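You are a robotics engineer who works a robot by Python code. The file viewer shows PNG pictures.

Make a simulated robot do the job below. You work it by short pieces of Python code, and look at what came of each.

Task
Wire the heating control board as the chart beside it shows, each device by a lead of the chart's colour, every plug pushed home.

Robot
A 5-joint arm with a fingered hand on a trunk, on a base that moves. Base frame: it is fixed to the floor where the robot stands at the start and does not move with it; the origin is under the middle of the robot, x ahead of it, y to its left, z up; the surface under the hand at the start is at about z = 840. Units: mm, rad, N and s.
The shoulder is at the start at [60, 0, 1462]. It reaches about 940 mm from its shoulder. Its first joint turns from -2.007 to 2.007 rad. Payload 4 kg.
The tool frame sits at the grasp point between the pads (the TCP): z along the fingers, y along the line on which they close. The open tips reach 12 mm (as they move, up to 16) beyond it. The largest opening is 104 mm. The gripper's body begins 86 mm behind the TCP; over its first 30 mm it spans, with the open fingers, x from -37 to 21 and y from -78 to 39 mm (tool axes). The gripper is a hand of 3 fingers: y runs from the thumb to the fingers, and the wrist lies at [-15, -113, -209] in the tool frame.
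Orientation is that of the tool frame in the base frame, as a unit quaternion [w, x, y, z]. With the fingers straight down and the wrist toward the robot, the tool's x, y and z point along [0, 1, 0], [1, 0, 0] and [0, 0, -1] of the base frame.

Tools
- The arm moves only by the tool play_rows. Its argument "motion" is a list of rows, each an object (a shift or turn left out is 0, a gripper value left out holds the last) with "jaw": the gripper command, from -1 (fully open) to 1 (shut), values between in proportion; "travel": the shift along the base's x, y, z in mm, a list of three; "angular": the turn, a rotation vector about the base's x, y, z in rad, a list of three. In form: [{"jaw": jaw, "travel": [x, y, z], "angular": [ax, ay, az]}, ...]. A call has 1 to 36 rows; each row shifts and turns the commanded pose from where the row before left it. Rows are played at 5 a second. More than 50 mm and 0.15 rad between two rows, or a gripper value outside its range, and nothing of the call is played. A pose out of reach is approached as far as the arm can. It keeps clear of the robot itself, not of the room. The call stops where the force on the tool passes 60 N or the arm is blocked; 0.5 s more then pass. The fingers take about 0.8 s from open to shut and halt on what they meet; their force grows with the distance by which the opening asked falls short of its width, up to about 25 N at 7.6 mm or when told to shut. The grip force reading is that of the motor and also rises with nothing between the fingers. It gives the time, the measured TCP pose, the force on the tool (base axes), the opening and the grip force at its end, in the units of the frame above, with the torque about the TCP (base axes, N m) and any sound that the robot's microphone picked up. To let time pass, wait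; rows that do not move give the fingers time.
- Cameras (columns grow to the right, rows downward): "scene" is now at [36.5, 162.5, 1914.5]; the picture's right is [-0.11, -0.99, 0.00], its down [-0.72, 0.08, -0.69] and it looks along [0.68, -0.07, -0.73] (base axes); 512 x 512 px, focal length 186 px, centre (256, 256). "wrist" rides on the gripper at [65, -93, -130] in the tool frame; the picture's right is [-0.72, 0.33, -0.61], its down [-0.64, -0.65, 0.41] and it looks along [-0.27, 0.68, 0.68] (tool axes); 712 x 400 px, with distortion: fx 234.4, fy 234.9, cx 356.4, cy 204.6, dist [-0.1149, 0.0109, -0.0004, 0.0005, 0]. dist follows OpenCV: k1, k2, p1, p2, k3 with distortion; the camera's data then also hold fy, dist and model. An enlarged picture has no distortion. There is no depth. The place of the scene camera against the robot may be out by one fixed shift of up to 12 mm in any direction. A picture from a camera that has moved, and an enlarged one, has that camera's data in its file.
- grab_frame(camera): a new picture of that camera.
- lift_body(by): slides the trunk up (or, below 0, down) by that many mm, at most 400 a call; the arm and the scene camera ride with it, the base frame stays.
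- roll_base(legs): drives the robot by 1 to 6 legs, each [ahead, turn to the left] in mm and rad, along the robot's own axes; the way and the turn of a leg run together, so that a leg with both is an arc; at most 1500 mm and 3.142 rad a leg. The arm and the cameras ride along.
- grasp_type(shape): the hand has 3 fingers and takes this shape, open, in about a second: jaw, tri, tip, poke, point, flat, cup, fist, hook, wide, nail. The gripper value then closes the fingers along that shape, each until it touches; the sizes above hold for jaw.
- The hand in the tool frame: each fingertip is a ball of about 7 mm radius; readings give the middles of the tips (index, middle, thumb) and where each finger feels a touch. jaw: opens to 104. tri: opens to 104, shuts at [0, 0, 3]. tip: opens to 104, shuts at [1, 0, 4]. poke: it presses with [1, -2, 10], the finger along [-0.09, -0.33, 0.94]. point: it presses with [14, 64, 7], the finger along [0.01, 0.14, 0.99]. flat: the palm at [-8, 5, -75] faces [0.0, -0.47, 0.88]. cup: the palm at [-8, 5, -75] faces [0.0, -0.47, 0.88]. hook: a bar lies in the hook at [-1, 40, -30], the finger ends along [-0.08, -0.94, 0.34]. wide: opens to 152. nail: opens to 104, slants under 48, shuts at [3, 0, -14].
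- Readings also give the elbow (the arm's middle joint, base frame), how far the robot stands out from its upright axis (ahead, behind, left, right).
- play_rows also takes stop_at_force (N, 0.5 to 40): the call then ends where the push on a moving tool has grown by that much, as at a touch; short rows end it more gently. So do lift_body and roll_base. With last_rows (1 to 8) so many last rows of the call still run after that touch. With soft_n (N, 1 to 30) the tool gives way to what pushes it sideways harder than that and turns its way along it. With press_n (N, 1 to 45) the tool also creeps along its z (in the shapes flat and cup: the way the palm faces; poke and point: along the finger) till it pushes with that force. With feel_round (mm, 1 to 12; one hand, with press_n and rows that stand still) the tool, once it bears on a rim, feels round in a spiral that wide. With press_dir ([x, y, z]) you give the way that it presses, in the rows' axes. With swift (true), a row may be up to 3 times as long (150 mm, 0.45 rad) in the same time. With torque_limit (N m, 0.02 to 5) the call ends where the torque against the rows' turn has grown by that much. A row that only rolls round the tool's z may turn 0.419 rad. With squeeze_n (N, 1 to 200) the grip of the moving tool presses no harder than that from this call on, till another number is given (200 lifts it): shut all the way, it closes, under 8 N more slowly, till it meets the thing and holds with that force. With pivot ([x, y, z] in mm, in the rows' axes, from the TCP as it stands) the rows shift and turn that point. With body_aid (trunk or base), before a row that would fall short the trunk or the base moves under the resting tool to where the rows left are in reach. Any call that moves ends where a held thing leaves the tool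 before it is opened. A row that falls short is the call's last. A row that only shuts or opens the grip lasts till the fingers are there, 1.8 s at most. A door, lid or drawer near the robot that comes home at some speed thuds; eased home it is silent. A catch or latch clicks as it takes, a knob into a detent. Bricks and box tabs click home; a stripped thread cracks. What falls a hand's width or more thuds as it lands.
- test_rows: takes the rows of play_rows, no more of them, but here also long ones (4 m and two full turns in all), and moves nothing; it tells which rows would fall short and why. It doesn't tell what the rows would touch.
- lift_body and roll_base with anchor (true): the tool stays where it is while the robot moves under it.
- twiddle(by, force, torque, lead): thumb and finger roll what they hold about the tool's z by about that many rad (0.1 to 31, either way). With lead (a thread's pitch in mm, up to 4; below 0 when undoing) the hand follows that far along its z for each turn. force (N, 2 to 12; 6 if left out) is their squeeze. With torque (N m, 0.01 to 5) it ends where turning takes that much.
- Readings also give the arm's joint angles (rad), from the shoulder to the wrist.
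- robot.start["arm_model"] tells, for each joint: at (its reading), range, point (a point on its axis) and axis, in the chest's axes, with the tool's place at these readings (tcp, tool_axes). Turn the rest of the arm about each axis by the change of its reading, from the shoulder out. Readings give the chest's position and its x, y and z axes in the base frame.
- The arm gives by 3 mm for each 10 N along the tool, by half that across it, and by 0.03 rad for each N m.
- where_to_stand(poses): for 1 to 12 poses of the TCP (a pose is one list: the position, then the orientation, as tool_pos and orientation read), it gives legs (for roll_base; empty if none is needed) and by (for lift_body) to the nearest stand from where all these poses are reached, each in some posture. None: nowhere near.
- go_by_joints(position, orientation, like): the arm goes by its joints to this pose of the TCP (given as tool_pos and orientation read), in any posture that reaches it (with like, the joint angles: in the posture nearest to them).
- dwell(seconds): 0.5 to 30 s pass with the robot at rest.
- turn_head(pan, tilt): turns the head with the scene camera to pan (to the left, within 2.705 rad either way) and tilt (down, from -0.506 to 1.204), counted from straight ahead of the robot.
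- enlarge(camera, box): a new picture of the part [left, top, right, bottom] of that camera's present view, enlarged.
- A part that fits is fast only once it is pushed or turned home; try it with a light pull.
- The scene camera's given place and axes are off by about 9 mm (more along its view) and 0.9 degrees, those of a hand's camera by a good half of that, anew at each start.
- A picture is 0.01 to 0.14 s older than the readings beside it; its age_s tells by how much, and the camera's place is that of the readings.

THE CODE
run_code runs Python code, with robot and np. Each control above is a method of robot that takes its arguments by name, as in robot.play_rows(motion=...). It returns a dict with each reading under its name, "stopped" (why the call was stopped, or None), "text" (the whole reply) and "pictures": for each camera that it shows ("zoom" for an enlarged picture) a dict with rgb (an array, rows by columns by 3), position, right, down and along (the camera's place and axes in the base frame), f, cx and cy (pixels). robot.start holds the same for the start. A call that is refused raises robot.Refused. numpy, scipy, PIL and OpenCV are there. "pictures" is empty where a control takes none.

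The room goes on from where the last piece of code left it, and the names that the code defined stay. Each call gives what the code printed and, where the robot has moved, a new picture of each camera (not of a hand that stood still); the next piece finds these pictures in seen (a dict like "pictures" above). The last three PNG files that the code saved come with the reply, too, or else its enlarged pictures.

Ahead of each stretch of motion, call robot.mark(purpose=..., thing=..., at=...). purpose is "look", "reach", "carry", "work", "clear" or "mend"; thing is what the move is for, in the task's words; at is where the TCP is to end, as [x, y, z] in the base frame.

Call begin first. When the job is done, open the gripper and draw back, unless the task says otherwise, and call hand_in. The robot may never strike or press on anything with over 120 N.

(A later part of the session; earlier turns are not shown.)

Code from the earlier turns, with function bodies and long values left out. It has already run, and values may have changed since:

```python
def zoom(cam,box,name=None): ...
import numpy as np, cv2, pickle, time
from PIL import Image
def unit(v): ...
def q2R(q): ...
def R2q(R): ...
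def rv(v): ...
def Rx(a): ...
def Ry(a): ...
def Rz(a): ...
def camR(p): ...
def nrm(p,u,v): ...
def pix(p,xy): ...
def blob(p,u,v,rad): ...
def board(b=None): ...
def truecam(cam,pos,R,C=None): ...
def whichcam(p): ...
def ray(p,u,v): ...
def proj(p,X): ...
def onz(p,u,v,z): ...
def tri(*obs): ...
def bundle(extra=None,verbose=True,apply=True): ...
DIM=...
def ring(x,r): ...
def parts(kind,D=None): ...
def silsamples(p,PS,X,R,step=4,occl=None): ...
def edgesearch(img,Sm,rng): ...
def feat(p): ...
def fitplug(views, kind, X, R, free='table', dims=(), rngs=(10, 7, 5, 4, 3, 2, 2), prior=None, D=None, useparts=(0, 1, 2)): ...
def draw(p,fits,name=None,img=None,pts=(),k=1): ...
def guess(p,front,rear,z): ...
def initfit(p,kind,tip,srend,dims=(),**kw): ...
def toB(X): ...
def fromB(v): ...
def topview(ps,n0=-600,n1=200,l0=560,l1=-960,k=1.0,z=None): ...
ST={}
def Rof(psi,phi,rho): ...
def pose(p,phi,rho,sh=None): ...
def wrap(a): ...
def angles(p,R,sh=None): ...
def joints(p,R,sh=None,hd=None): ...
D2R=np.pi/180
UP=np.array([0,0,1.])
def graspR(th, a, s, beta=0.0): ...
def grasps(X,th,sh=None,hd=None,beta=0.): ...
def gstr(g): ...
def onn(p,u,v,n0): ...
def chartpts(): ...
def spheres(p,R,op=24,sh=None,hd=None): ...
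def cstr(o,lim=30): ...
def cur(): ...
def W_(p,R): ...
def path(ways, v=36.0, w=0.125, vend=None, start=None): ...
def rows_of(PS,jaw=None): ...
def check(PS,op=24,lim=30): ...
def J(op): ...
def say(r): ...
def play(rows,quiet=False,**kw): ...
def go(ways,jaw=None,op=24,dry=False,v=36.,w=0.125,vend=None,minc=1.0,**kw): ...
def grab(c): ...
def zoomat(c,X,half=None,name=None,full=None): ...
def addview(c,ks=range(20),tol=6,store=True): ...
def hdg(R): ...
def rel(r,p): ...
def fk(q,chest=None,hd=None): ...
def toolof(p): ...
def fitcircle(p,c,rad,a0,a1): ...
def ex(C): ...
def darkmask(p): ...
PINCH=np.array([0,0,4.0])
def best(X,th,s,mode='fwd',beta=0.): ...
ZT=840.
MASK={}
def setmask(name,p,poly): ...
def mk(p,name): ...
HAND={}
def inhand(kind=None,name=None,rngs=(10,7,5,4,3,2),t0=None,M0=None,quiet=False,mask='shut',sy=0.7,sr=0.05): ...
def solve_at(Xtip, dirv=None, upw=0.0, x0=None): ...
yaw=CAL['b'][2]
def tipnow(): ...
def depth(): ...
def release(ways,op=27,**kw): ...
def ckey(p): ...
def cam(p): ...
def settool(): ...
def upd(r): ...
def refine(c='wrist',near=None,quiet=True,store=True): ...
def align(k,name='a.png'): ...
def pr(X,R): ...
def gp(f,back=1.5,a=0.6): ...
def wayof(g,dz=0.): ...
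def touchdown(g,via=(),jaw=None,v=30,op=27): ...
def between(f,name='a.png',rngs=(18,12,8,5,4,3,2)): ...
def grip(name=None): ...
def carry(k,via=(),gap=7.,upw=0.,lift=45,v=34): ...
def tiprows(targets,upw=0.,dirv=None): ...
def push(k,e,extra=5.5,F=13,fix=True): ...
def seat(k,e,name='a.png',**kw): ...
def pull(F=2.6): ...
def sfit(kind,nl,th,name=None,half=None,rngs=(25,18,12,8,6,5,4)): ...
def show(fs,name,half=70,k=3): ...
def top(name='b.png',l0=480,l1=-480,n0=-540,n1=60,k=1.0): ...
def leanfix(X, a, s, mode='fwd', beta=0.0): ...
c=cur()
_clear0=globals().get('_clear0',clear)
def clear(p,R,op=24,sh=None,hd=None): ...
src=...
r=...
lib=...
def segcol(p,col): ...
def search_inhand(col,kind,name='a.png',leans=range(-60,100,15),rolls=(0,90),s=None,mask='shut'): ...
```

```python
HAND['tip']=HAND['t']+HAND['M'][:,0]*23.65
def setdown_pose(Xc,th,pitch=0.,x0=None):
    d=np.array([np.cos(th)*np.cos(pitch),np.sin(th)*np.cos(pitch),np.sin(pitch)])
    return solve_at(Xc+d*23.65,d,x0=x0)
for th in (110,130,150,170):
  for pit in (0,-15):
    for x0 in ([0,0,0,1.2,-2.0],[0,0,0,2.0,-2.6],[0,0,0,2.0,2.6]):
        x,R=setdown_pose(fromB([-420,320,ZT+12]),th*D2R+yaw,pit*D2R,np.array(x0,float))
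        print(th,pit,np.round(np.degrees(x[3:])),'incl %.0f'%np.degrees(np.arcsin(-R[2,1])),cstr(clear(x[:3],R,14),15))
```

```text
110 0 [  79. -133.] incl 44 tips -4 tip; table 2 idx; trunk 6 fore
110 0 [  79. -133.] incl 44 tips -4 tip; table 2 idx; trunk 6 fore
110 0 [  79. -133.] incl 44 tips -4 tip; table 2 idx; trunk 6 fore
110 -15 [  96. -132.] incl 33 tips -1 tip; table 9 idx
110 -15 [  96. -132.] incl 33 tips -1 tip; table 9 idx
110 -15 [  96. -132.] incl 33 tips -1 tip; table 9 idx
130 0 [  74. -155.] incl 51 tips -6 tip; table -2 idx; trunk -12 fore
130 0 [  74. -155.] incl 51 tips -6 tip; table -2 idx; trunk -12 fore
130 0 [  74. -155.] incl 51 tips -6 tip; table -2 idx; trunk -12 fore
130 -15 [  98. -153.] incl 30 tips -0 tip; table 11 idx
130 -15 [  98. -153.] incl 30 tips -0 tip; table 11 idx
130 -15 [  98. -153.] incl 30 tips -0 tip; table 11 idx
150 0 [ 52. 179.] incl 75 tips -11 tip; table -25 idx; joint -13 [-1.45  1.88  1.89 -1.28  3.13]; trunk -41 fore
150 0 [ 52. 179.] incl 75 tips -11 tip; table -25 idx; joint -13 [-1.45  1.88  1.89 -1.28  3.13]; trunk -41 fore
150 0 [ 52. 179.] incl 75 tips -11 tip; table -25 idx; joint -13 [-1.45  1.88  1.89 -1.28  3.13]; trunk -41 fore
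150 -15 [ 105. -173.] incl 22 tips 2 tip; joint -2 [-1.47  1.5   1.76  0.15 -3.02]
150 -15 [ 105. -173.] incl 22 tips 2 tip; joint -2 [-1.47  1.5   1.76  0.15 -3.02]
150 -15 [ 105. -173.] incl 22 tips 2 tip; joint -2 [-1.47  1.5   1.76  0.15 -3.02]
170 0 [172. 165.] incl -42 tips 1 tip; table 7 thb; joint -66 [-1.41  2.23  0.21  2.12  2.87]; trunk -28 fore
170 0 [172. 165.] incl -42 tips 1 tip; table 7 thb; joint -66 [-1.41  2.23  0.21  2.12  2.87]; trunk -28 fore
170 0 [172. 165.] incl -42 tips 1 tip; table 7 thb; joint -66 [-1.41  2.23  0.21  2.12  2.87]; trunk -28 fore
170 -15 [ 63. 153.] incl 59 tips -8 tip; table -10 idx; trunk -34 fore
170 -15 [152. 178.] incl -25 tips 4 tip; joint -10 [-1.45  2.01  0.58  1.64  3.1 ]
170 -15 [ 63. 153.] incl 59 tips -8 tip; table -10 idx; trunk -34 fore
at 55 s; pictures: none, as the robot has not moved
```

```python
x,R=setdown_pose(fromB([-435,335,ZT+20]),125*D2R+yaw,-15*D2R,np.array([0,0,0,1.7,-2.6]))
robot.mark(purpose='carry',thing='lay the upper end of the blue lead aside, clear of the yellow lead',at=[float(v) for v in x[:3]])
mid=np.r_[fromB([-430,365,1010]),1.55,-2.1]
r=go([mid,x],op=14,v=34,w=0.14,vend=3)
r=play([{'travel':[0,0,-2.0]}]*8,stop_at_force=2.0);print(r['fingertips'])
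zoomat('wrist',ST['p']+ST['R']@[0,0,8],half=60,name='a.png');
```

```text
rows 18 | tips 7 tip@18; table 18 idx@18; post 12 upper@14
t 58.8 stop: None B [-442.6  332.   863.9] F [-0.5, 0.9, -0.2] w 9.8 gf 11.0 ['touch: [[1.4, 4.8, 2.7], -, [2.0, -9.6, 2.3]]']
   miss [-0.8  0.1 -0.8] [-1.  0.  1.]
t 60.2 stop: stopped in row 5: the force on the tool changed by as much as was asked; the commanded pose now lies on the row's line, as far along as the tool got B [-442.3  330.9  860.6] F [0.6, 0.2, -0.1] w 9.9 gf 14.7 ['touch: [[1.0, 5.4, 2.7], -, [0.3, -11.0, 2.5]]']
[[1.3, 9.1, 2.6], [-7.8, -1.7, -58.8], [1.1, -12.0, 2.7]]
at 60 s; pictures: scene, wrist, a.png
```

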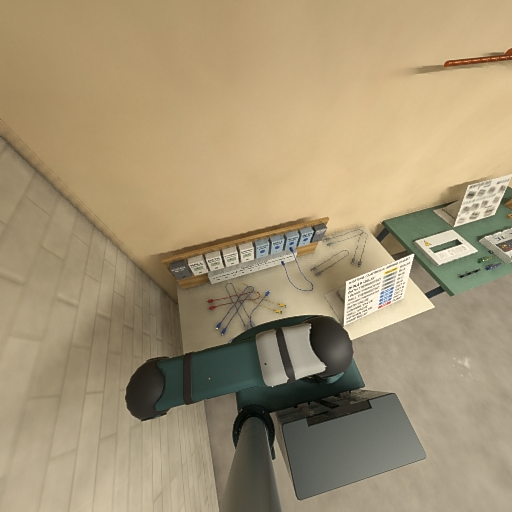

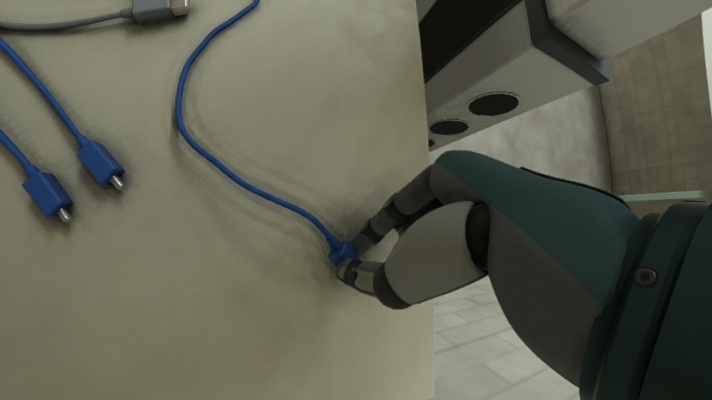

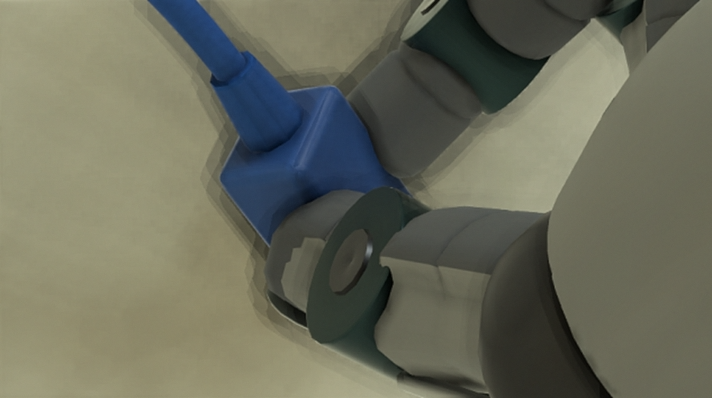

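```python
z=zoom('wrist',[10,120,160,235]);X0=onz(ST['wf'],100,161,ZT+6.35)
A=fitplug([(z,None)],'round',X0,Rz(136*D2R+yaw),rngs=(25,16,10,6,4,3));print(toB(A['X']),np.degrees(hdg(A['R'])-yaw),A['good']);draw(z,[A],'a.png')
g=best(gp(A,1.0),hdg(A['R']),-1);print(gstr(g),cstr(clear(g['p'],g['R'])))
robot.mark(purpose='clear',thing='blue lead laid aside',at=[float(v) for v in ST['p']+[0,0,60]])
c=cur();r=play([{'travel':[0,0,-2.0],'jaw':J(20)},{'jaw':J(30)}])
robot.mark(purpose='reach',thing='top plug of the heap, blue lead for the hall valve',at=[float(v) for v in g['p']])
r=go([c+[0,0,45,0,0.05],np.r_[fromB([-340,330,960]),1.35,-1.3],wayof(g,45)],jaw=J(27),w=0.142,v=36)
z=zoomat('wrist',A['X'],half=70);h=fitplug([(z,mk(z,'hand'))],'round',A['X'],A['R'],rngs=(14,10,6,4,3));print(toB(h['X']),np.degrees(hdg(h['R'])-yaw),h['good']);draw(z,[h],'b.png')
```

```text
[-269.24  262.24  846.35] 133.24371828582662 0.8287937743190662
(R fwd a=0 m=0.65) tips 3 tip; table 21 idx
t 61.8 stop: None B [-441.6  332.   859.9] F [2.2, 2.5, 9.1] w 33.9 gf 0.2 ['touch: [[3.8, 19.1, 11.7], -, -]']
rows 27 | tips 15 tip@1; table 26 idx@1; trunk 13 wrist@22; post 12 upper@2
t 67.7 stop: None B [-270.3  259.8  895.9] F [-0.2, -0.8, -0.3] w 25.3 gf 0.0 []
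   miss [-1.  -2.4 -3.3] [ 2. -3.  3.]
[-270.72  262.16  846.35] 133.09469065502722 0.8623853211009175
at 68 s; pictures: scene, wrist, a.png, b.png
```

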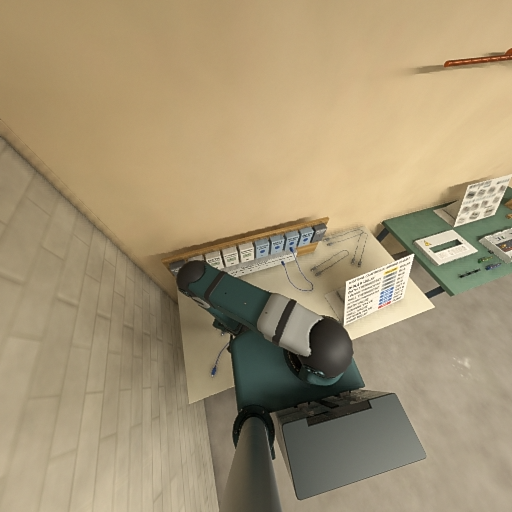

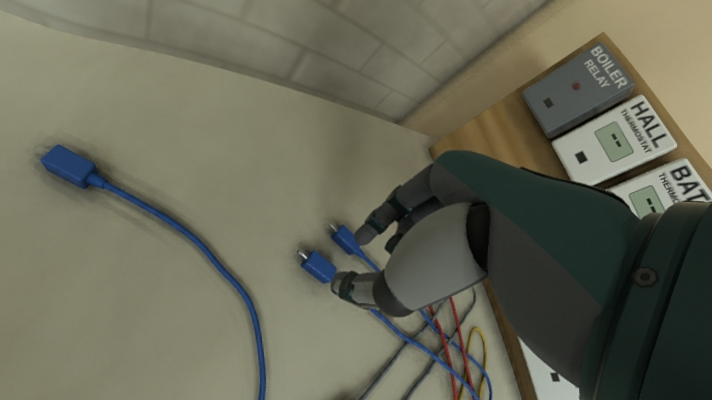

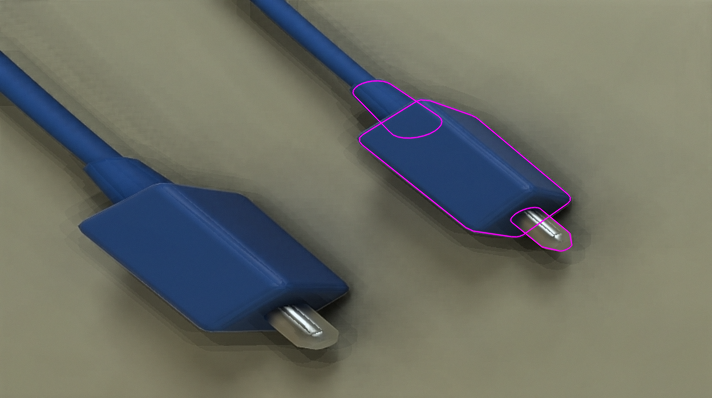

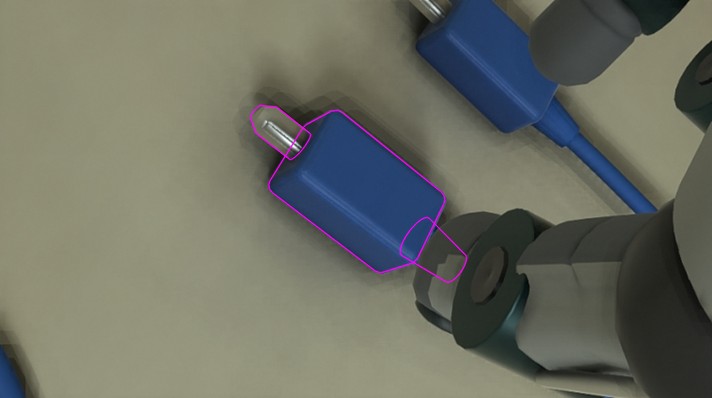

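```python
lib=r'''
def nailh(a): return 6.8*abs(np.sin(a))+9*np.cos(a)
def pivot(a1,s,mode='fwd',shift=None,dry=False,step=0.11):
    X0=ST['p']+ST['R']@PINCH;z=ST['R'][:,2];y=ST['R'][:,1];e=unit(np.cross(s*y,UP));a0=np.arctan2(z@e,-z[2])
    N=max(2,int(np.ceil(abs(a1-a0)*1.7/step)));PS=[];sh=np.zeros(3) if shift is None else np.array(shift,float)
    for t in np.linspace(0,1,N+1):
        u=t;a=a0+(a1-a0)*u
        g=leanfix(X0+sh*u+[0,0,max(nailh(a)-nailh(a0),-0.3)+0.4*min(1,4*t)],a,s,mode);PS.append((g['p'],g['R']))
    check(PS,14);print('lean %.0f -> %.0f, heading -> %.0f'%(a0/D2R,a1/D2R,np.degrees(wrap(g['th']-board()[1][1]))))
    if dry: return PS
    r=play(rows_of(PS))
    return g
def setinhand(kind,g):
    M=g['R'].T@Rz(g['th']);HAND.update(kind=kind,M=M,t=PINCH+M@np.array([1.0,0,-3.0]))
'''
open('lib18.py','w').write(lib);exec(lib)
A=h;g=best(gp(A,1.0),hdg(A['R']),-1)
r=touchdown(g);h=between(A,name=None)
r=play([{'jaw':1.0}],squeeze_n=6);print(r['fingertips']);inhand(name='a.png')
PS=pivot(42*D2R,-1,dry=True)
```

```text
rows 4 | tips 6 tip@4; table 24 idx@4; trunk 23 fore@1
t 69.0 stop: None B [-268.8  262.3  858.1] F [-0.9, -0.6, -0.4] w 25.3 gf 0.0 []
   miss [0.4 0.7 1. ] [-1.  5. -3.]
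t 70.5 stop: stopped in row 5: the force on the tool changed by as much as was asked; the commanded pose now lies on the row's line, as far along as the tool got B [-269.3  262.9  850.4] F [0.4, 0.6, 1.1] w 25.4 gf 0.0 ['touch: [[3.2, 21.5, 12.4], -, -]']
between: t [ 1.  -0.7  5.3] along 1.0 yaw -0.3 good 0.86
t 71.2 stop: None B [-269.7  261.6  852.3] F [-0.2, 0.3, 2.3] w 8.0 gf 2.4 ['mean force: [0.01, 0.06, 1.07]', 'touch: [[2.1, 11.9, 9.2], -, [1.1, -9.6, 6.6]]']
[[0.5, 13.9, 4.4], [-9.3, -3.9, -46.5], [-0.1, -13.3, 4.1]]
inhand t [1.5 0.5 5.3] tip [25.1  0.3  5.1] lean -0.5 yaw -0.7 roll -3.2 good 0.89 n 79
rows 12 | tips 2 tip@1; table 18 thb@12; trunk 19 fore@12
lean 0 -> 42, heading -> 87
at 71 s; pictures: scene, wrist, a.png
```

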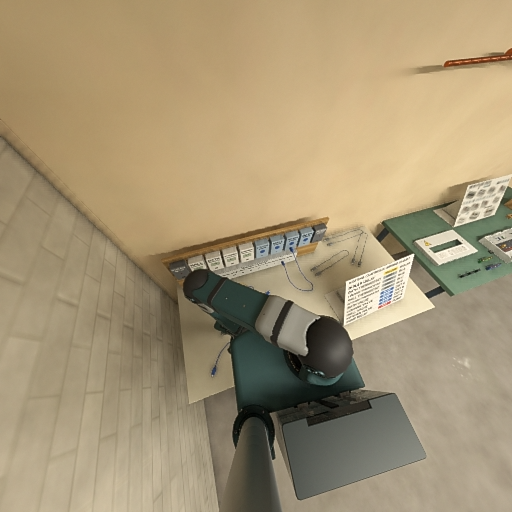

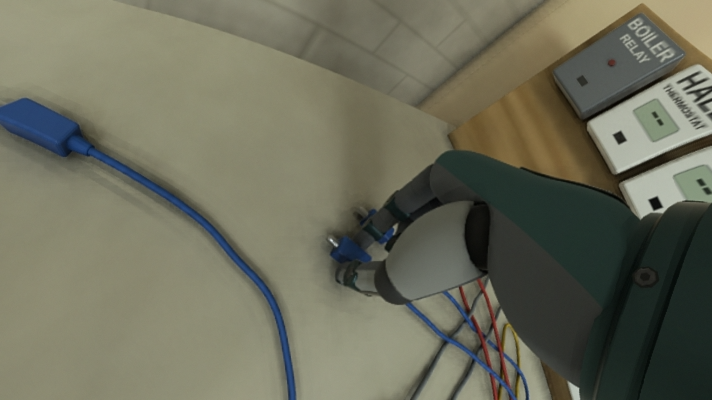

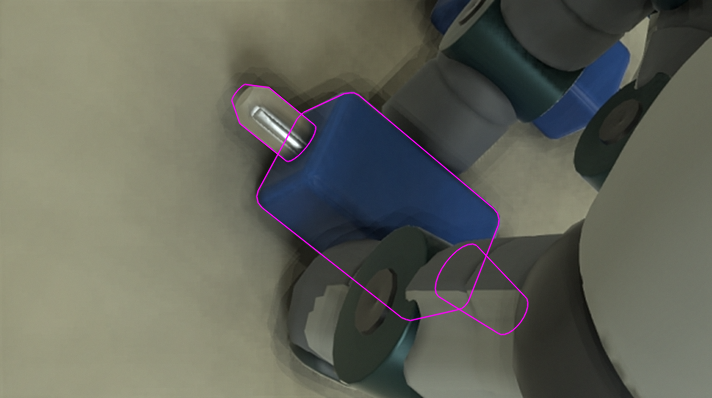

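```python
robot.mark(purpose='work',thing='swivel the blue plug in the pinch so it can face the socket',at=[float(v) for v in PS[-1][0]])
g=pivot(42*D2R,-1);print(ST['r']['fingertips'])
setinhand('round',g)
r=play([{'jaw':1.0}],squeeze_n=200);print(r['fingertips'])
inhand(name='a.png',rngs=(25,16,10,7,5,3,2));
```

```text
rows 12 | tips 2 tip@1; table 18 thb@12; trunk 19 fore@12
lean 0 -> 42, heading -> 87
t 74.1 stop: None B [-268.7  259.5  854.4] F [1.6, -0.1, 0.4] w 8.8 gf 5.4 ['touch: [[-0.1, 9.2, 3.6], -, [-0.3, -6.5, 4.4]]']
[[-0.6, 12.8, 3.7], [-8.2, -2.6, -58.7], [0.3, -11.6, 3.5]]
t 74.8 stop: None B [-268.5  259.8  854.5] F [-0.4, 0.3, 0.6] w 7.3 gf 25.1 ['mean force: [0.44, 0.18, 1.33]', 'touch: [[-0.2, 9.2, 4.2], -, [0.2, -6.4, 3.9]]']
[[0.3, 12.6, 3.7], [-8.2, -2.9, -56.7], [0.7, -11.1, 3.0]]
inhand t [-0.4  2.   6.4] tip [18.2  0.6 20.9] lean 38.1 yaw -3.4 roll -20.6 good 0.76 n 83
at 75 s; pictures: scene, wrist, a.png
```

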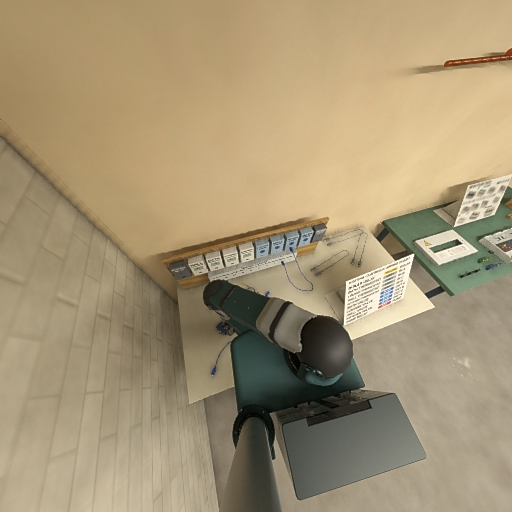

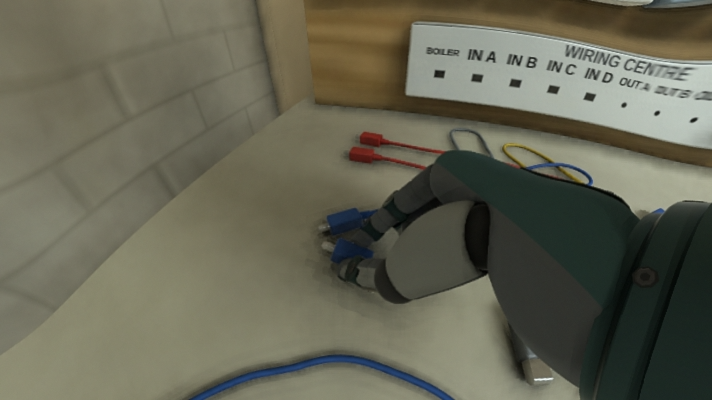

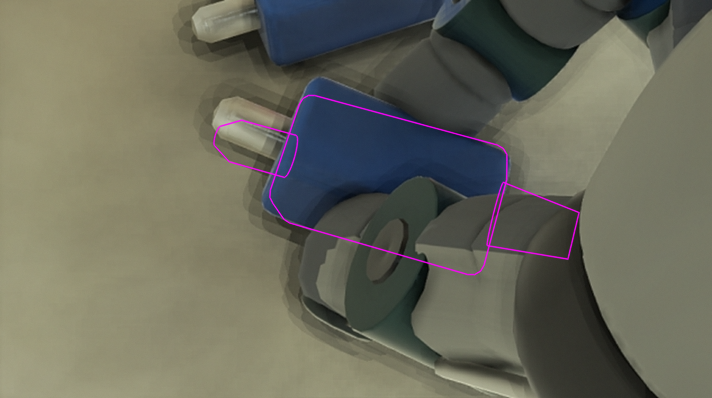

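```python
lib=r'''
def escore(z,f,oc,F=None,useparts=(0,1,2)):
    Sm=silsamples(z,parts(f['kind']),f['X'],f['R'],step=4,occl=oc)
    if len(Sm)<10: return 0
    Sm=Sm[np.isin(Sm[:,0],useparts)];d,g=edgesearch(feat(z) if F is None else F,Sm,1.0)
    return float(np.mean(np.minimum(g,22))/22)
def inhand(kind=None,name=None,dl=(0,),rngs=(10,7,5,4,3,2),quiet=False,mask='shut',sy=0.03,sr=0.02,dt=((0,0),),useparts=(0,1,2)):
    kind=kind or HAND['kind'];t00=HAND['t'];M00=HAND['M']
    p,R=ST['p'],ST['R'];z=zoomat('wrist',p+R@(t00+M00[:,0]*4),half=60,full=ST['wf']);F=feat(z);oc=mk(z,mask)
    ft=np.array(ST['r']['fingertips']);tm=(ft[0]+ft[2])/2;out=[]
    for d in dl:
      for de,du in dt:
        Q=rv([0,d*D2R*np.sign(M00[1,1]),0]).T;M0=Q@M00;t0=tm+Q@(t00-tm)+M0@[de,0,du];t0[1]=tm[1]+0.2
        def prior(X,Q):
            t=R.T@(X-p);M=R.T@Q
            return np.r_[(t[1]+M[1,0]*((tm-t)@M[:,0])+M[1,2]*((tm-t)@M[:,2])-tm[1]-0.2)/sy,M[1,0]/(sr*2),M[1,2]/sr,(t-t0)/6]
        f=fitplug([(z,oc)],kind,p+R@t0,R@M0,free='all',rngs=rngs,prior=prior,useparts=useparts);f['sc']=escore(z,f,oc,F,useparts)-0.15*abs((R.T@f['R'])[1,2]);out.append(f)
    f=max(out,key=lambda f:f['sc'])
    t=R.T@(f['X']-p);M=R.T@f['R'];HAND.update(kind=kind,t=t,M=M,z=z,f=f)
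    HAND['tip']=t+M[:,0]*(DIM[kind]['L']/2+DIM[kind]['Lt']);pc=M.T@(tm-t)
    if not quiet: print('inhand t',np.round(t,1),'pinch at',np.round(pc[[0,2]],1),'lean %.1f yaw %.1f roll %.1f'%(np.degrees(np.arctan2(M[2,0],abs(M[0,0]))),np.degrees(np.arcsin(M[1,0])),np.degrees(np.arcsin(M[1,2]))),'good %.2f'%f['good'],'scores',[round(o['sc'],2) for o in out])
    if name: draw(z,[f],name)
    return f
'''
open('lib19.py','w').write(lib);exec(lib)
setinhand('round',g);HAND['t']=PINCH+HAND['M']@[1,0,-1.0]
inhand(name='a.png',dl=(-20,-12,-5,0));
```

```text
inhand t [-0.3  1.7  7.3] pinch at [-2.   3.6] lean 40.6 yaw -1.4 roll -12.6 good 0.76 scores [np.float64(0.35), np.float64(0.44), np.float64(0.44), np.float64(0.45)]
at 78 s; pictures: a.png
```

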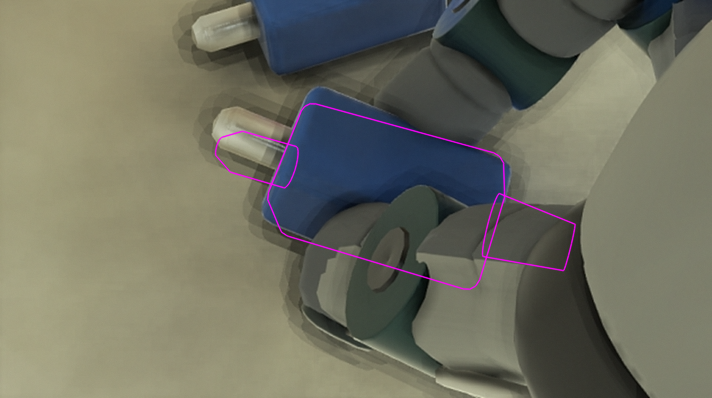

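```python
src=open('lib19.py').read().replace("Q=rv([0,d*D2R*np.sign(M00[1,1]),0]).T","Q=rv([0,d*D2R*np.sign(M00[1,1]),0])").replace("[round(o['sc'],2) for o in out]","[round(float(o['sc']),2) for o in out]");open('lib19.py','w').write(src);exec(src)
setinhand('round',g);HAND['t']=PINCH+HAND['M']@[1,0,-1.0]
inhand(name='a.png',dl=(-22,-15,-8,0));
```

```text
inhand t [1.9 1.  5.7] pinch at [-2.3  1.5] lean 24.8 yaw 1.8 roll -0.2 good 0.84 scores [0.85, 0.86, 0.86, 0.38]
at 81 s; pictures: a.png
```

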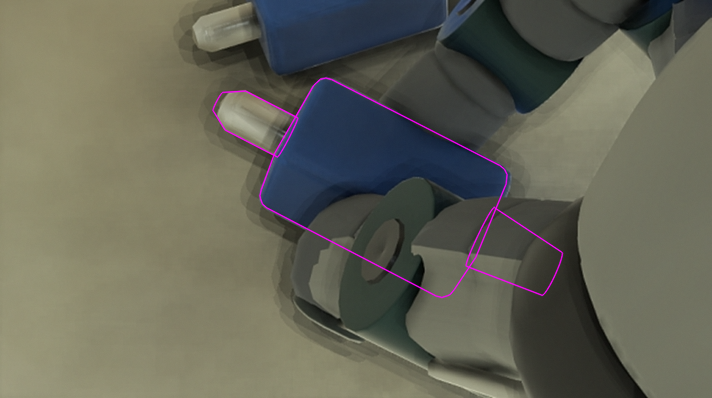

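```python
src=open('lib18.py').read().replace("max(nailh(a)-nailh(a0),-0.3)+0.4*min(1,4*t)","nailh(a)-nailh(a0)-down*min(1,3*t)").replace("step=0.11)","step=0.12,down=0.3)").replace("r=play(rows_of(PS))","r=play(rows_of(PS,1.0),squeeze_n=5)");open('lib18.py','w').write(src);exec(src)
g=pivot(54*D2R,-1,down=0.5)
r=play([{'jaw':1.0}],squeeze_n=200);print(r['fingertips'])
inhand(name='a.png',dl=(0,7,14,21));
```

```text
rows 3 | tips 4 tip@3; table 12 mid@3; trunk 16 fore@3
lean 42 -> 54, heading -> 82
t 82.6 stop: None B [-269.3  259.4  852.5] F [0.8, 0.8, 2.5] w 7.9 gf 5.8 ['touch: [[1.2, 8.2, 4.1], -, [0.3, -6.7, 4.2]]']
t 83.3 stop: None B [-269.7  259.3  852.3] F [0.0, 0.0, 1.4] w 7.7 gf 25.2 ['mean force: [0.74, 0.51, 2.12]', 'touch: [[1.0, 7.8, 3.1], -, [0.4, -7.4, 3.8]]']
[[0.4, 11.7, 4.0], [-8.8, -3.7, -56.8], [-0.3, -10.7, 3.5]]
inhand t [0.8 0.6 4.8] pinch at [-1.2  0.3] lean 38.5 yaw -5.1 roll -0.1 good 0.74 scores [0.38, 0.93, 0.9, 0.9]
at 83 s; pictures: scene, wrist, a.png
```

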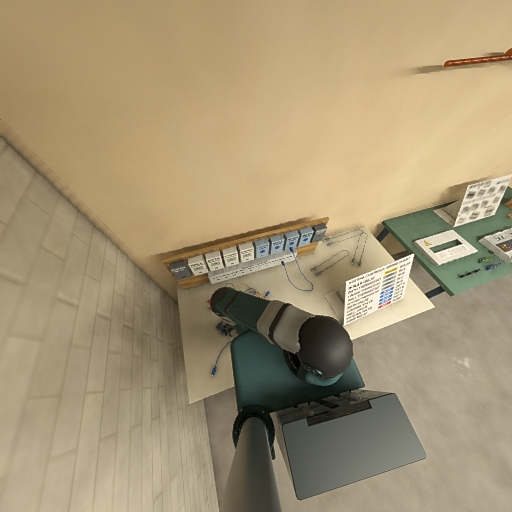

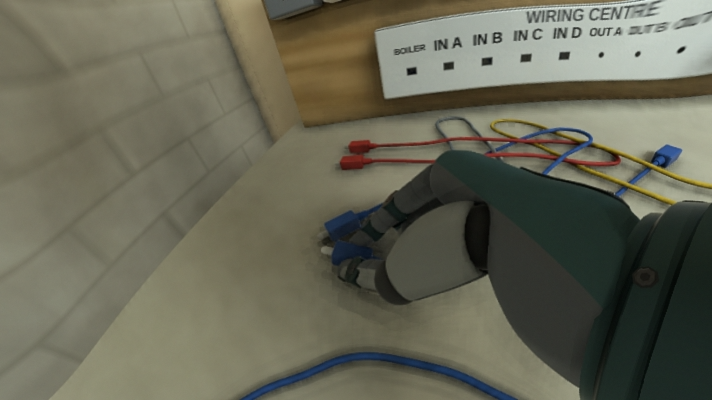

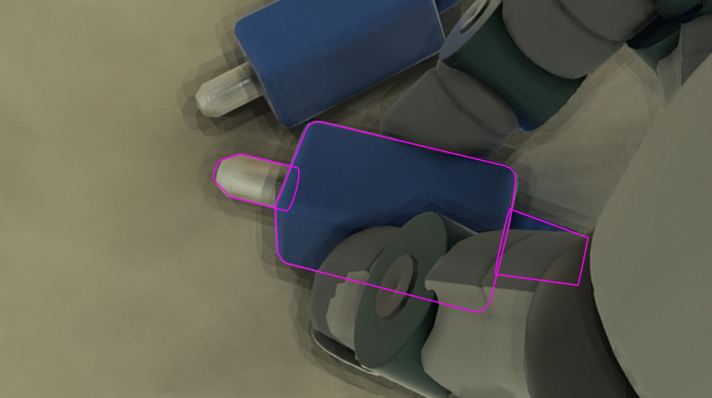

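```python
c=cur()
Wy=[np.r_[fromB([-255,240,900]),c[3],c[4]],np.r_[fromB([-170,120,1020]),0.62,1.5],np.r_[fromB([-60,-30,1170]),0.66,1.8],np.r_[fromB([-45,-90,1340]),0.72,1.85]]
robot.mark(purpose='carry',thing='draw the blue lead out of the heap',at=[float(v) for v in Wy[-1][:3]])
r=go(Wy,op=14,v=32,w=0.14)
inhand(dl=(0,-8));top(n0=-400);
```

```text
rows 24 | tips 16 tip@1; table 25 mid@1; joint 3 [ 0.15  0.38  2.53 -0.64  1.85]@21; trunk 11 wrist@8
t 88.6 stop: None B [ -44.8  -90.  1340.1] F [-0.4, 0.1, -0.2] w 6.8 gf 24.6 ['touch: [[1.4, 8.0, 4.7], -, [0.8, -6.6, 3.2]]']
   miss [-0.3 -0.8 -0.1] [ 0.  1. -4.]
inhand t [2.1 1.6 4.9] pinch at [-1.5  0.9] lean 28.8 yaw -3.5 roll 0.7 good 0.74 scores [0.76, 0.76]
at 90 s; pictures: scene, wrist, b.png
```

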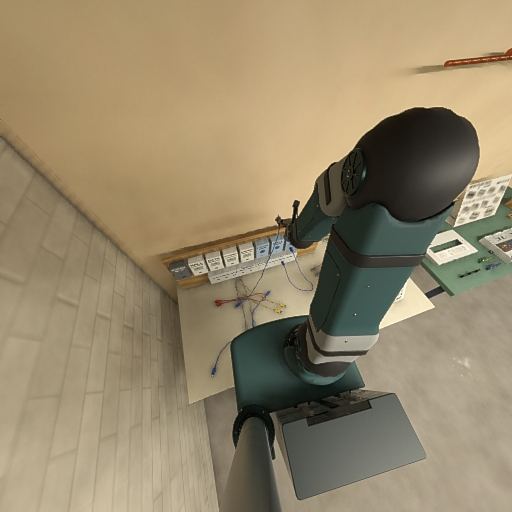

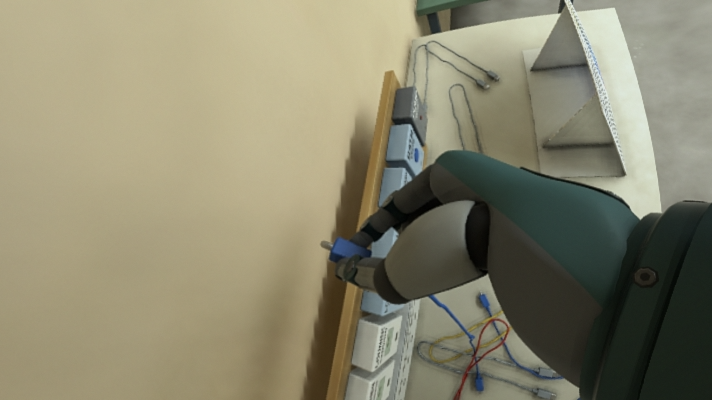

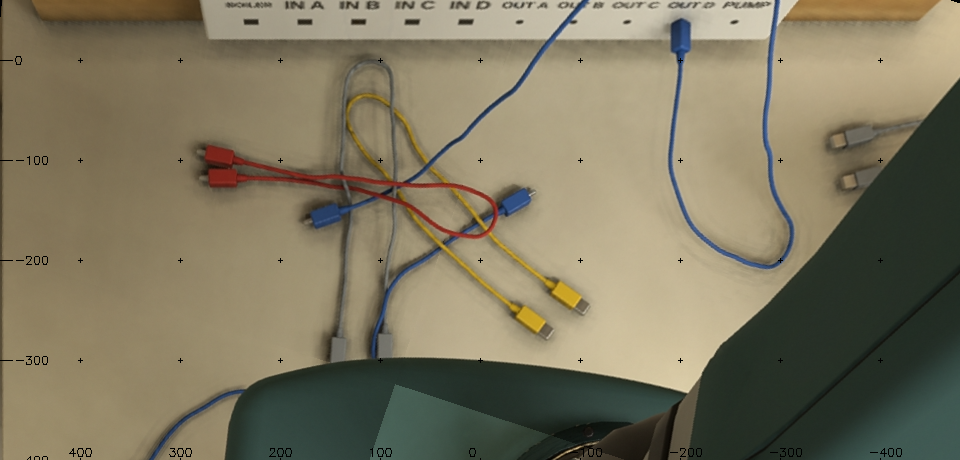

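```python
Wy=[np.r_[fromB([-5,-120,1440]),0.35,1.8]]
r=go(Wy,op=14,v=22,w=0.12)
inhand(dl=(0,-8));top(n0=-400);
zoomat('scene',fromB([-130,90,860]),half=30,name='a.png');
```

```text
rows 8 | joint 4 [ 0.18  0.2   2.52 -0.46  1.85]@1
t 94.9 stop: None B [  -4.4 -119.  1438.7] F [-0.8, 0.1, -1.2] w 6.6 gf 24.9 ['touch: [[0.1, 7.8, 3.3], -, [-0.8, -6.7, 2.8]]']
   miss [ 0.5  0.6 -0.3] [-6. -1.  5.]
inhand t [1.5 0.5 5. ] pinch at [-1.4  0.4] lean 26.8 yaw -5.4 roll -0.1 good 0.78 scores [0.87, 0.87]
at 97 s; pictures: scene, wrist, b.png, a.png
```

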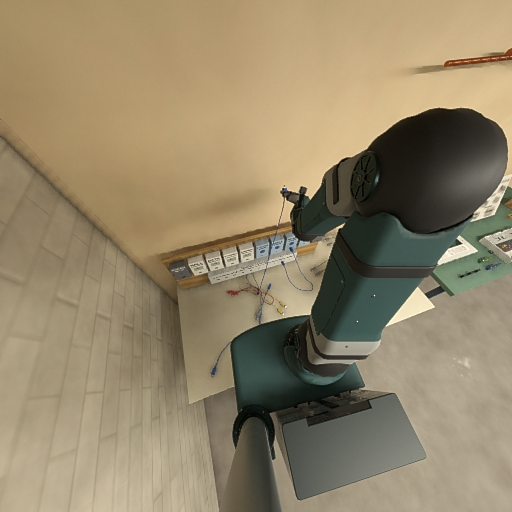

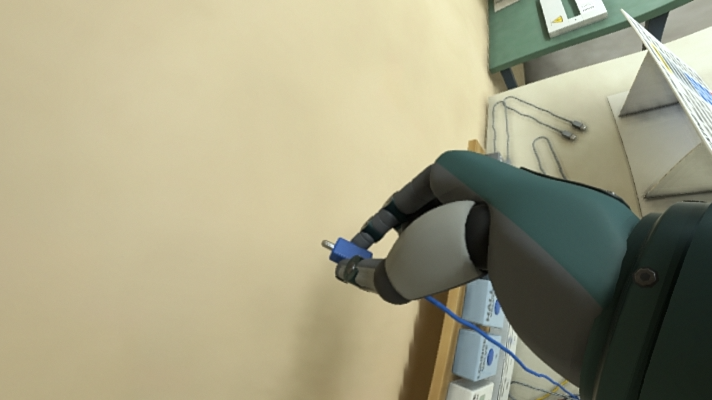

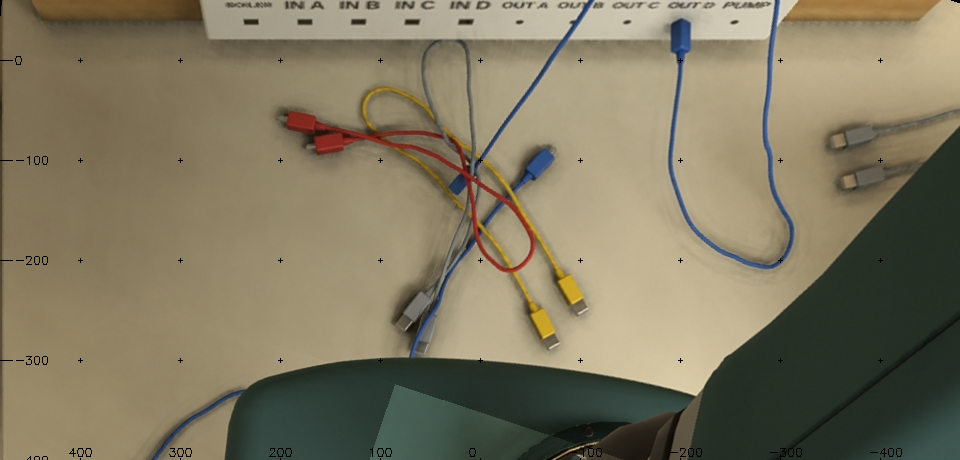

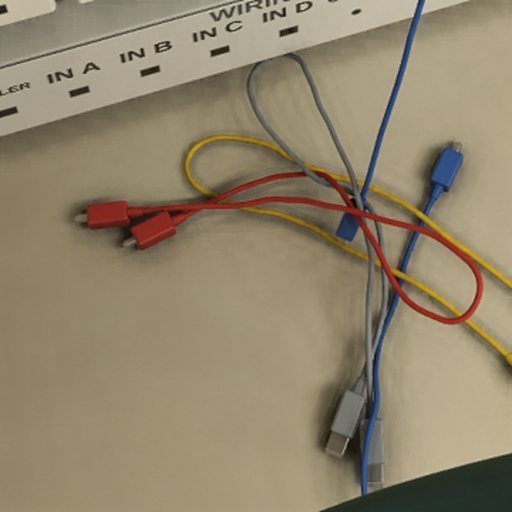

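```python
z=zoomat('scene',fromB([-135,25,850]),half=22);im=cv2.resize(z['rgb'],None,fx=2,fy=2,interpolation=cv2.INTER_CUBIC);Image.fromarray(im).save('a.png');print(z['f'])
zoom('wrist',[500,340,610,400],'b.png');
```

```text
2166.1
at 97 s; pictures: a.png, b.png
```

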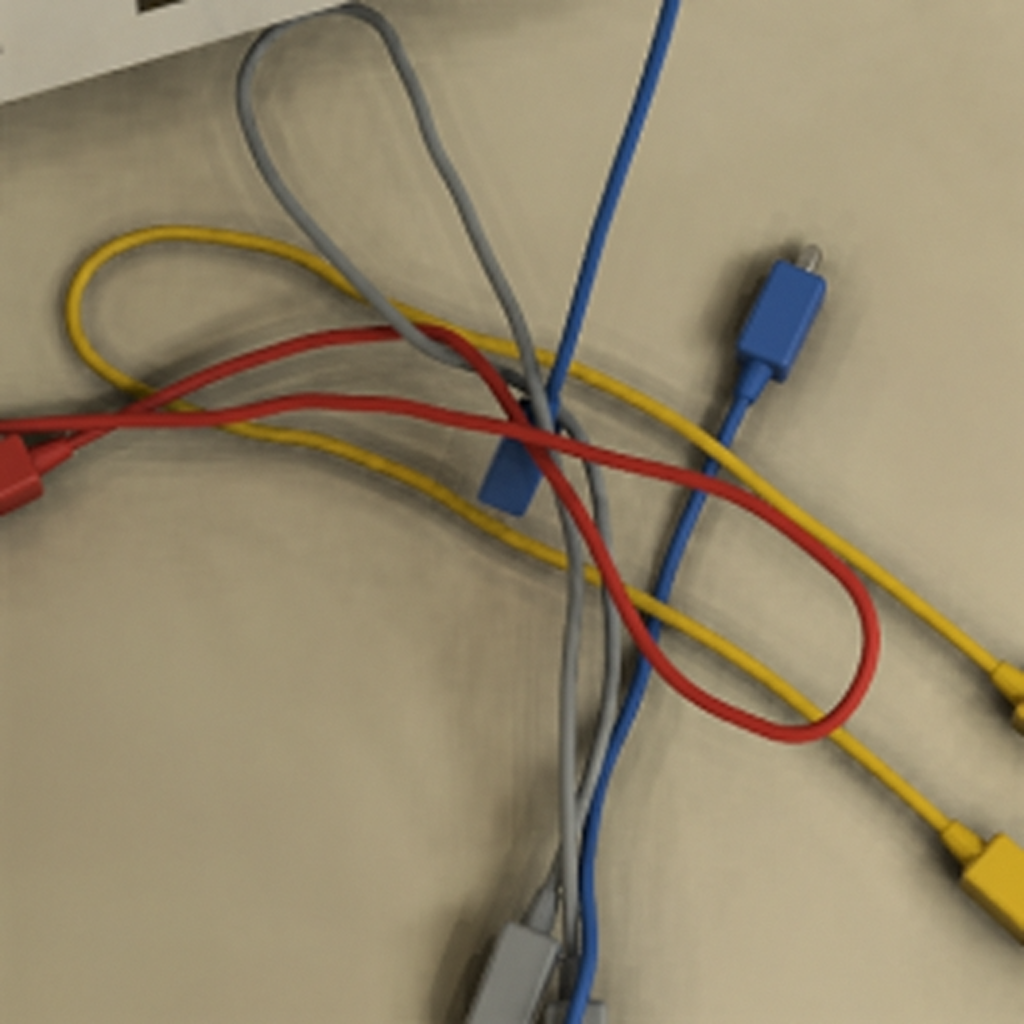

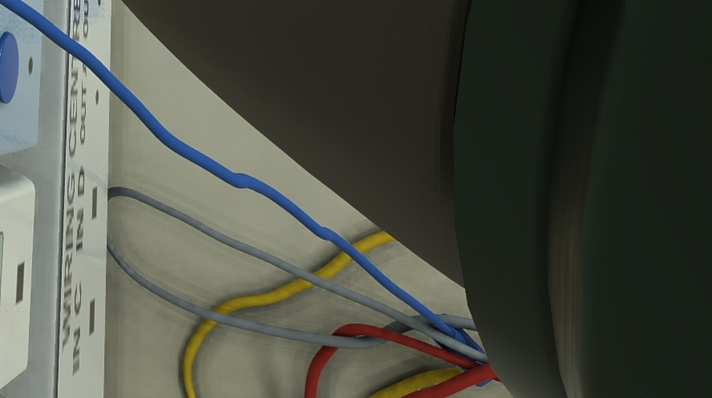

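```python
Wy=[np.r_[fromB([-60,-40,1475]),0.55,1.8],np.r_[fromB([-105,40,1535]),0.72,1.8]]
robot.mark(purpose='mend',thing='free the blue plug caught on the red and grey strands',at=[float(v) for v in Wy[-1][:3]])
r=go(Wy,op=14,v=26,w=0.12)
top(n0=-400);
zoomat('scene',fromB([-130,50,860]),half=30,name='a.png');
```

```text
rows 11 | joint -18 [-0.1  -0.5   2.47  0.31  1.8 ]@11
Traceback (most recent call last):
  File "code64", line 4, in <module>
    r=go(Wy,op=14,v=26,w=0.12)
RuntimeError: clearance {'joint': (np.float64(-18.1657583250052), '[-0.1  -0.5   2.47  0.31  1.8 ]@11')}
at 97 s; pictures: none, as the robot has not moved
```

```python
r=upd(robot.roll_base(legs=[[-120,0]]));say(r);print(toB(ST['sh']))
Wy=[np.r_[fromB([-130,40,1525]),0.3,1.8]]
r=go(Wy,op=14,v=26,w=0.12)
top(n0=-450);
zoomat('scene',fromB([-130,50,860]),half=30,name='a.png');
```

```text
t 99.2 stop: None B [-122.2 -106.1 1438.5] F [0.8, 0.1, -0.7] w 6.8 gf 25.2 ['touch: [[1.4, 8.0, 4.4], -, [0.5, -7.4, 3.0]]']
[-627.05   29.03 1462.45]
rows 9 | joint 4 [ 0.03 -0.04  2.52 -0.6   1.8 ]@5
t 101.5 stop: None B [-132.6   41.2 1525.4] F [-0.4, 1.2, -0.2] w 6.7 gf 24.7 ['touch: [[0.4, 8.3, 4.1], -, [-1.4, -6.6, 3.2]]']
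   miss [-2.9  0.7  0.8] [ 1.  0. -1.]
at 103 s; pictures: scene, wrist, b.png, a.png
```

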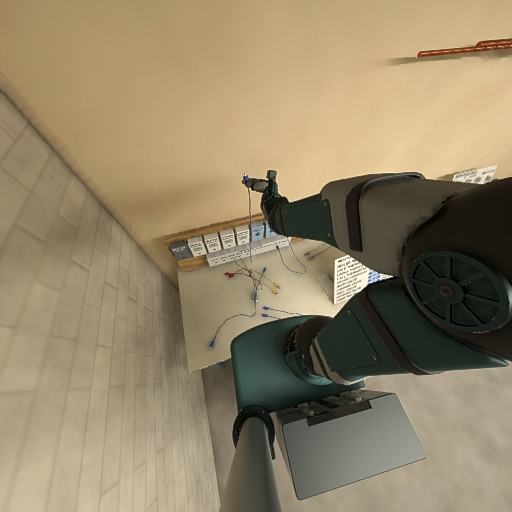

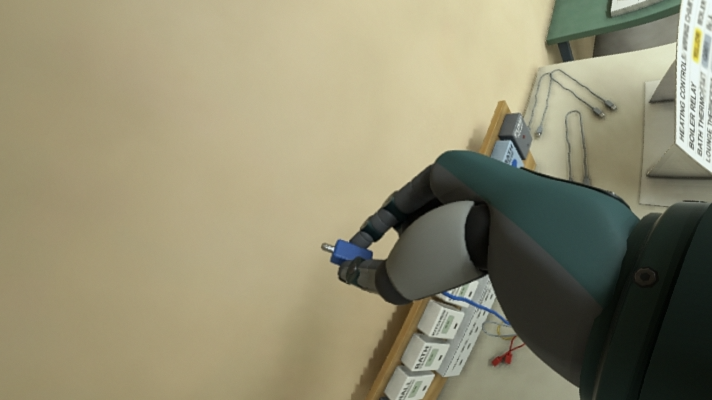

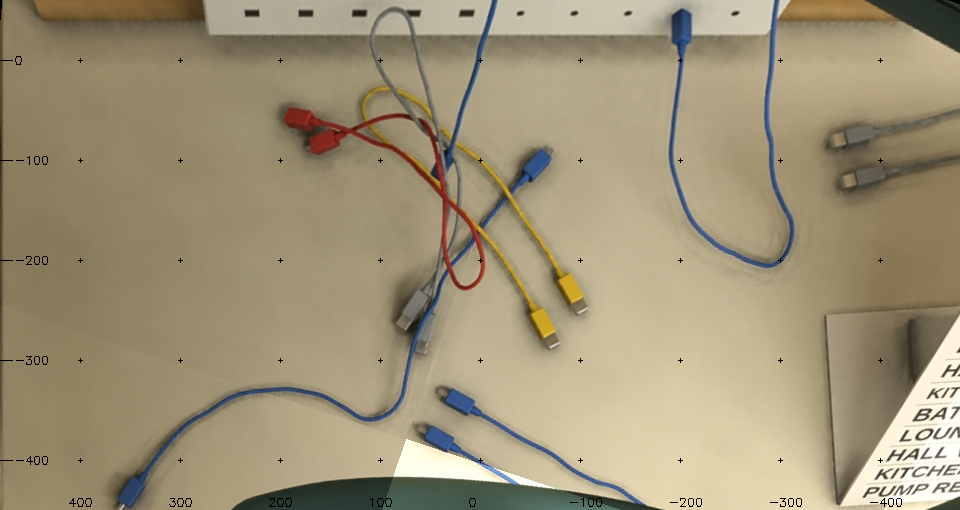

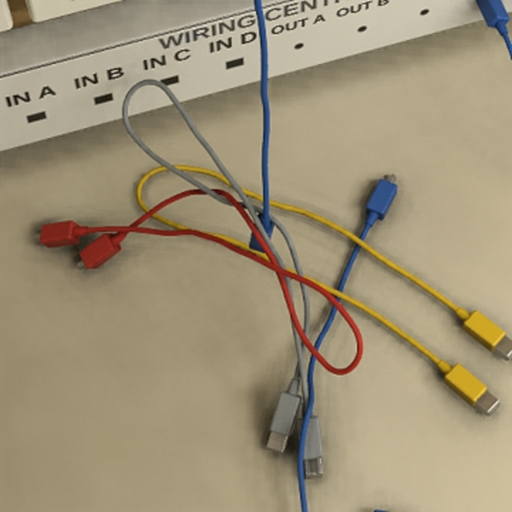

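```python
Wy=[np.r_[fromB([-95,45,1630]),0.15,1.8]]
r=go(Wy,op=14,v=20,w=0.12)
top(n0=-450);
zoomat('scene',fromB([-130,50,900]),half=30,name='a.png');
```

```text
rows 8 | joint 6 [-0.07 -0.15  2.5  -0.5   1.8 ]@1
t 104.6 stop: None B [ -94.4   46.9 1629.5] F [-0.7, 0.3, 0.0] w 6.7 gf 25.1 ['touch: [[1.4, 8.1, 3.9], -, [1.2, -6.4, 2.8]]']
   miss [ 0.1  2.2 -0.8] [ 3. -0.  1.]
at 106 s; pictures: scene, wrist, b.png, a.png
```

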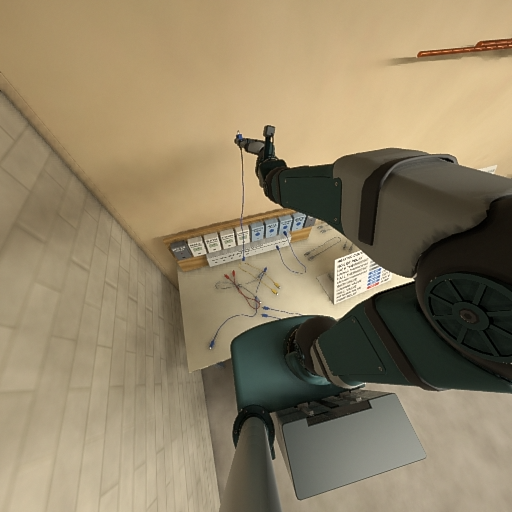

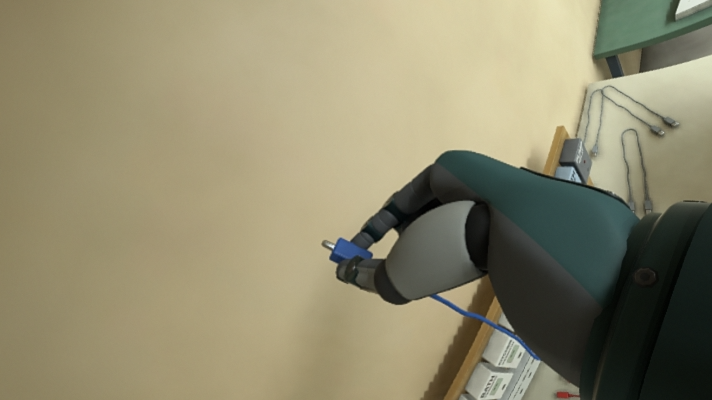

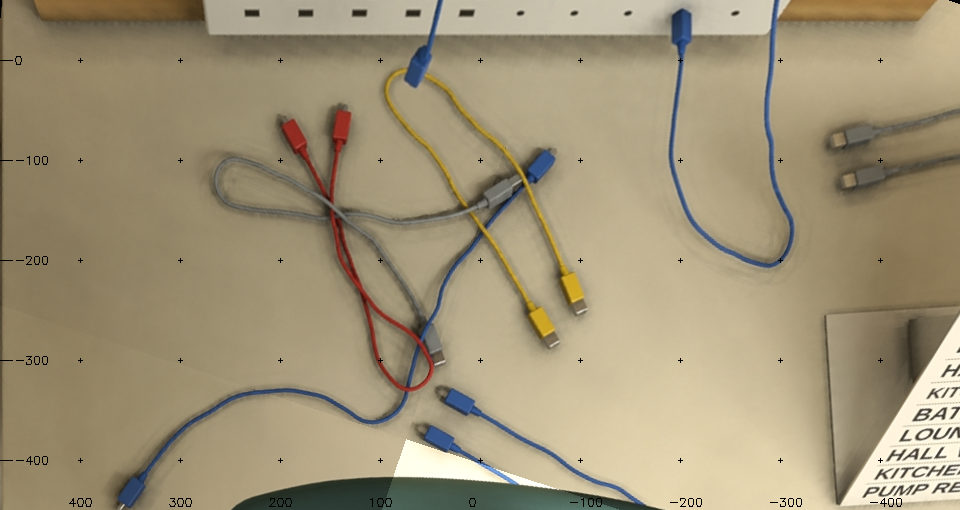

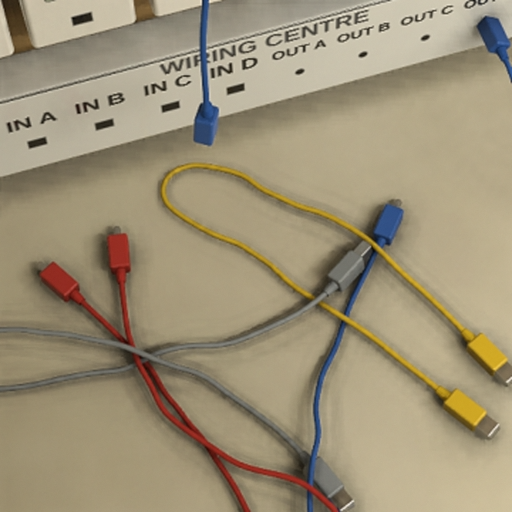

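```python
gs=leanfix(fromB([-112,-122,ZT+10.5]),57*D2R,-1);print(gstr(gs),np.degrees(gs['th']-yaw),cstr(clear(gs['p'],gs['R'],14)))
Wy=[np.r_[fromB([-170,280,1600]),0.15,1.8],np.r_[fromB([-190,415,1520]),0.2,1.8]]
robot.mark(purpose='carry',thing='lay the free blue lead out and bring its plug to OUT C',at=[float(v) for v in gs['p']])
r=go(Wy,op=14,v=26,w=0.12,vend=4)
Wy=[np.r_[fromB([-190,385,1475]),0.2,1.8],np.r_[fromB([-175,260,1420]),0.22,1.8],np.r_[fromB([-150,90,1270]),0.3,1.7],np.r_[fromB([-130,-60,1060]),0.42,1.45],wayof(gs,45)]
r=go(Wy,op=14,v=30,w=0.12,vend=6)
inhand(dl=(0,-8),name='a.png');top(n0=-450);
```

```text
(R fwd a=57 m=0.78) 21.20117390675254 tips 4 tip; table 9 mid
rows 19 | joint 7 [-0.33 -0.24  2.4  -0.44  1.8 ]@6; head 21 fore@16
t 110.4 stop: None B [-189.8  414.1 1517.3] F [0.4, -0.1, -1.1] w 6.7 gf 24.6 ['touch: [[0.9, 8.2, 3.8], -, [0.0, -6.5, 3.2]]']
   miss [ 1.  -1.5 -1.1] [-1. -4. -4.]
rows 32 | joint -2 [-0.4   0.42  2.59 -1.2   1.78]@10; head 28 fore@1
Traceback (most recent call last):
  File "code67", line 7, in <module>
    r=go(Wy,op=14,v=30,w=0.12,vend=6)
RuntimeError: clearance {'joint': (np.float64(-2.438550715773591), '[-0.4   0.42  2.59 -1.2   1.78]@10')}
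at 111 s; pictures: scene, wrist
```

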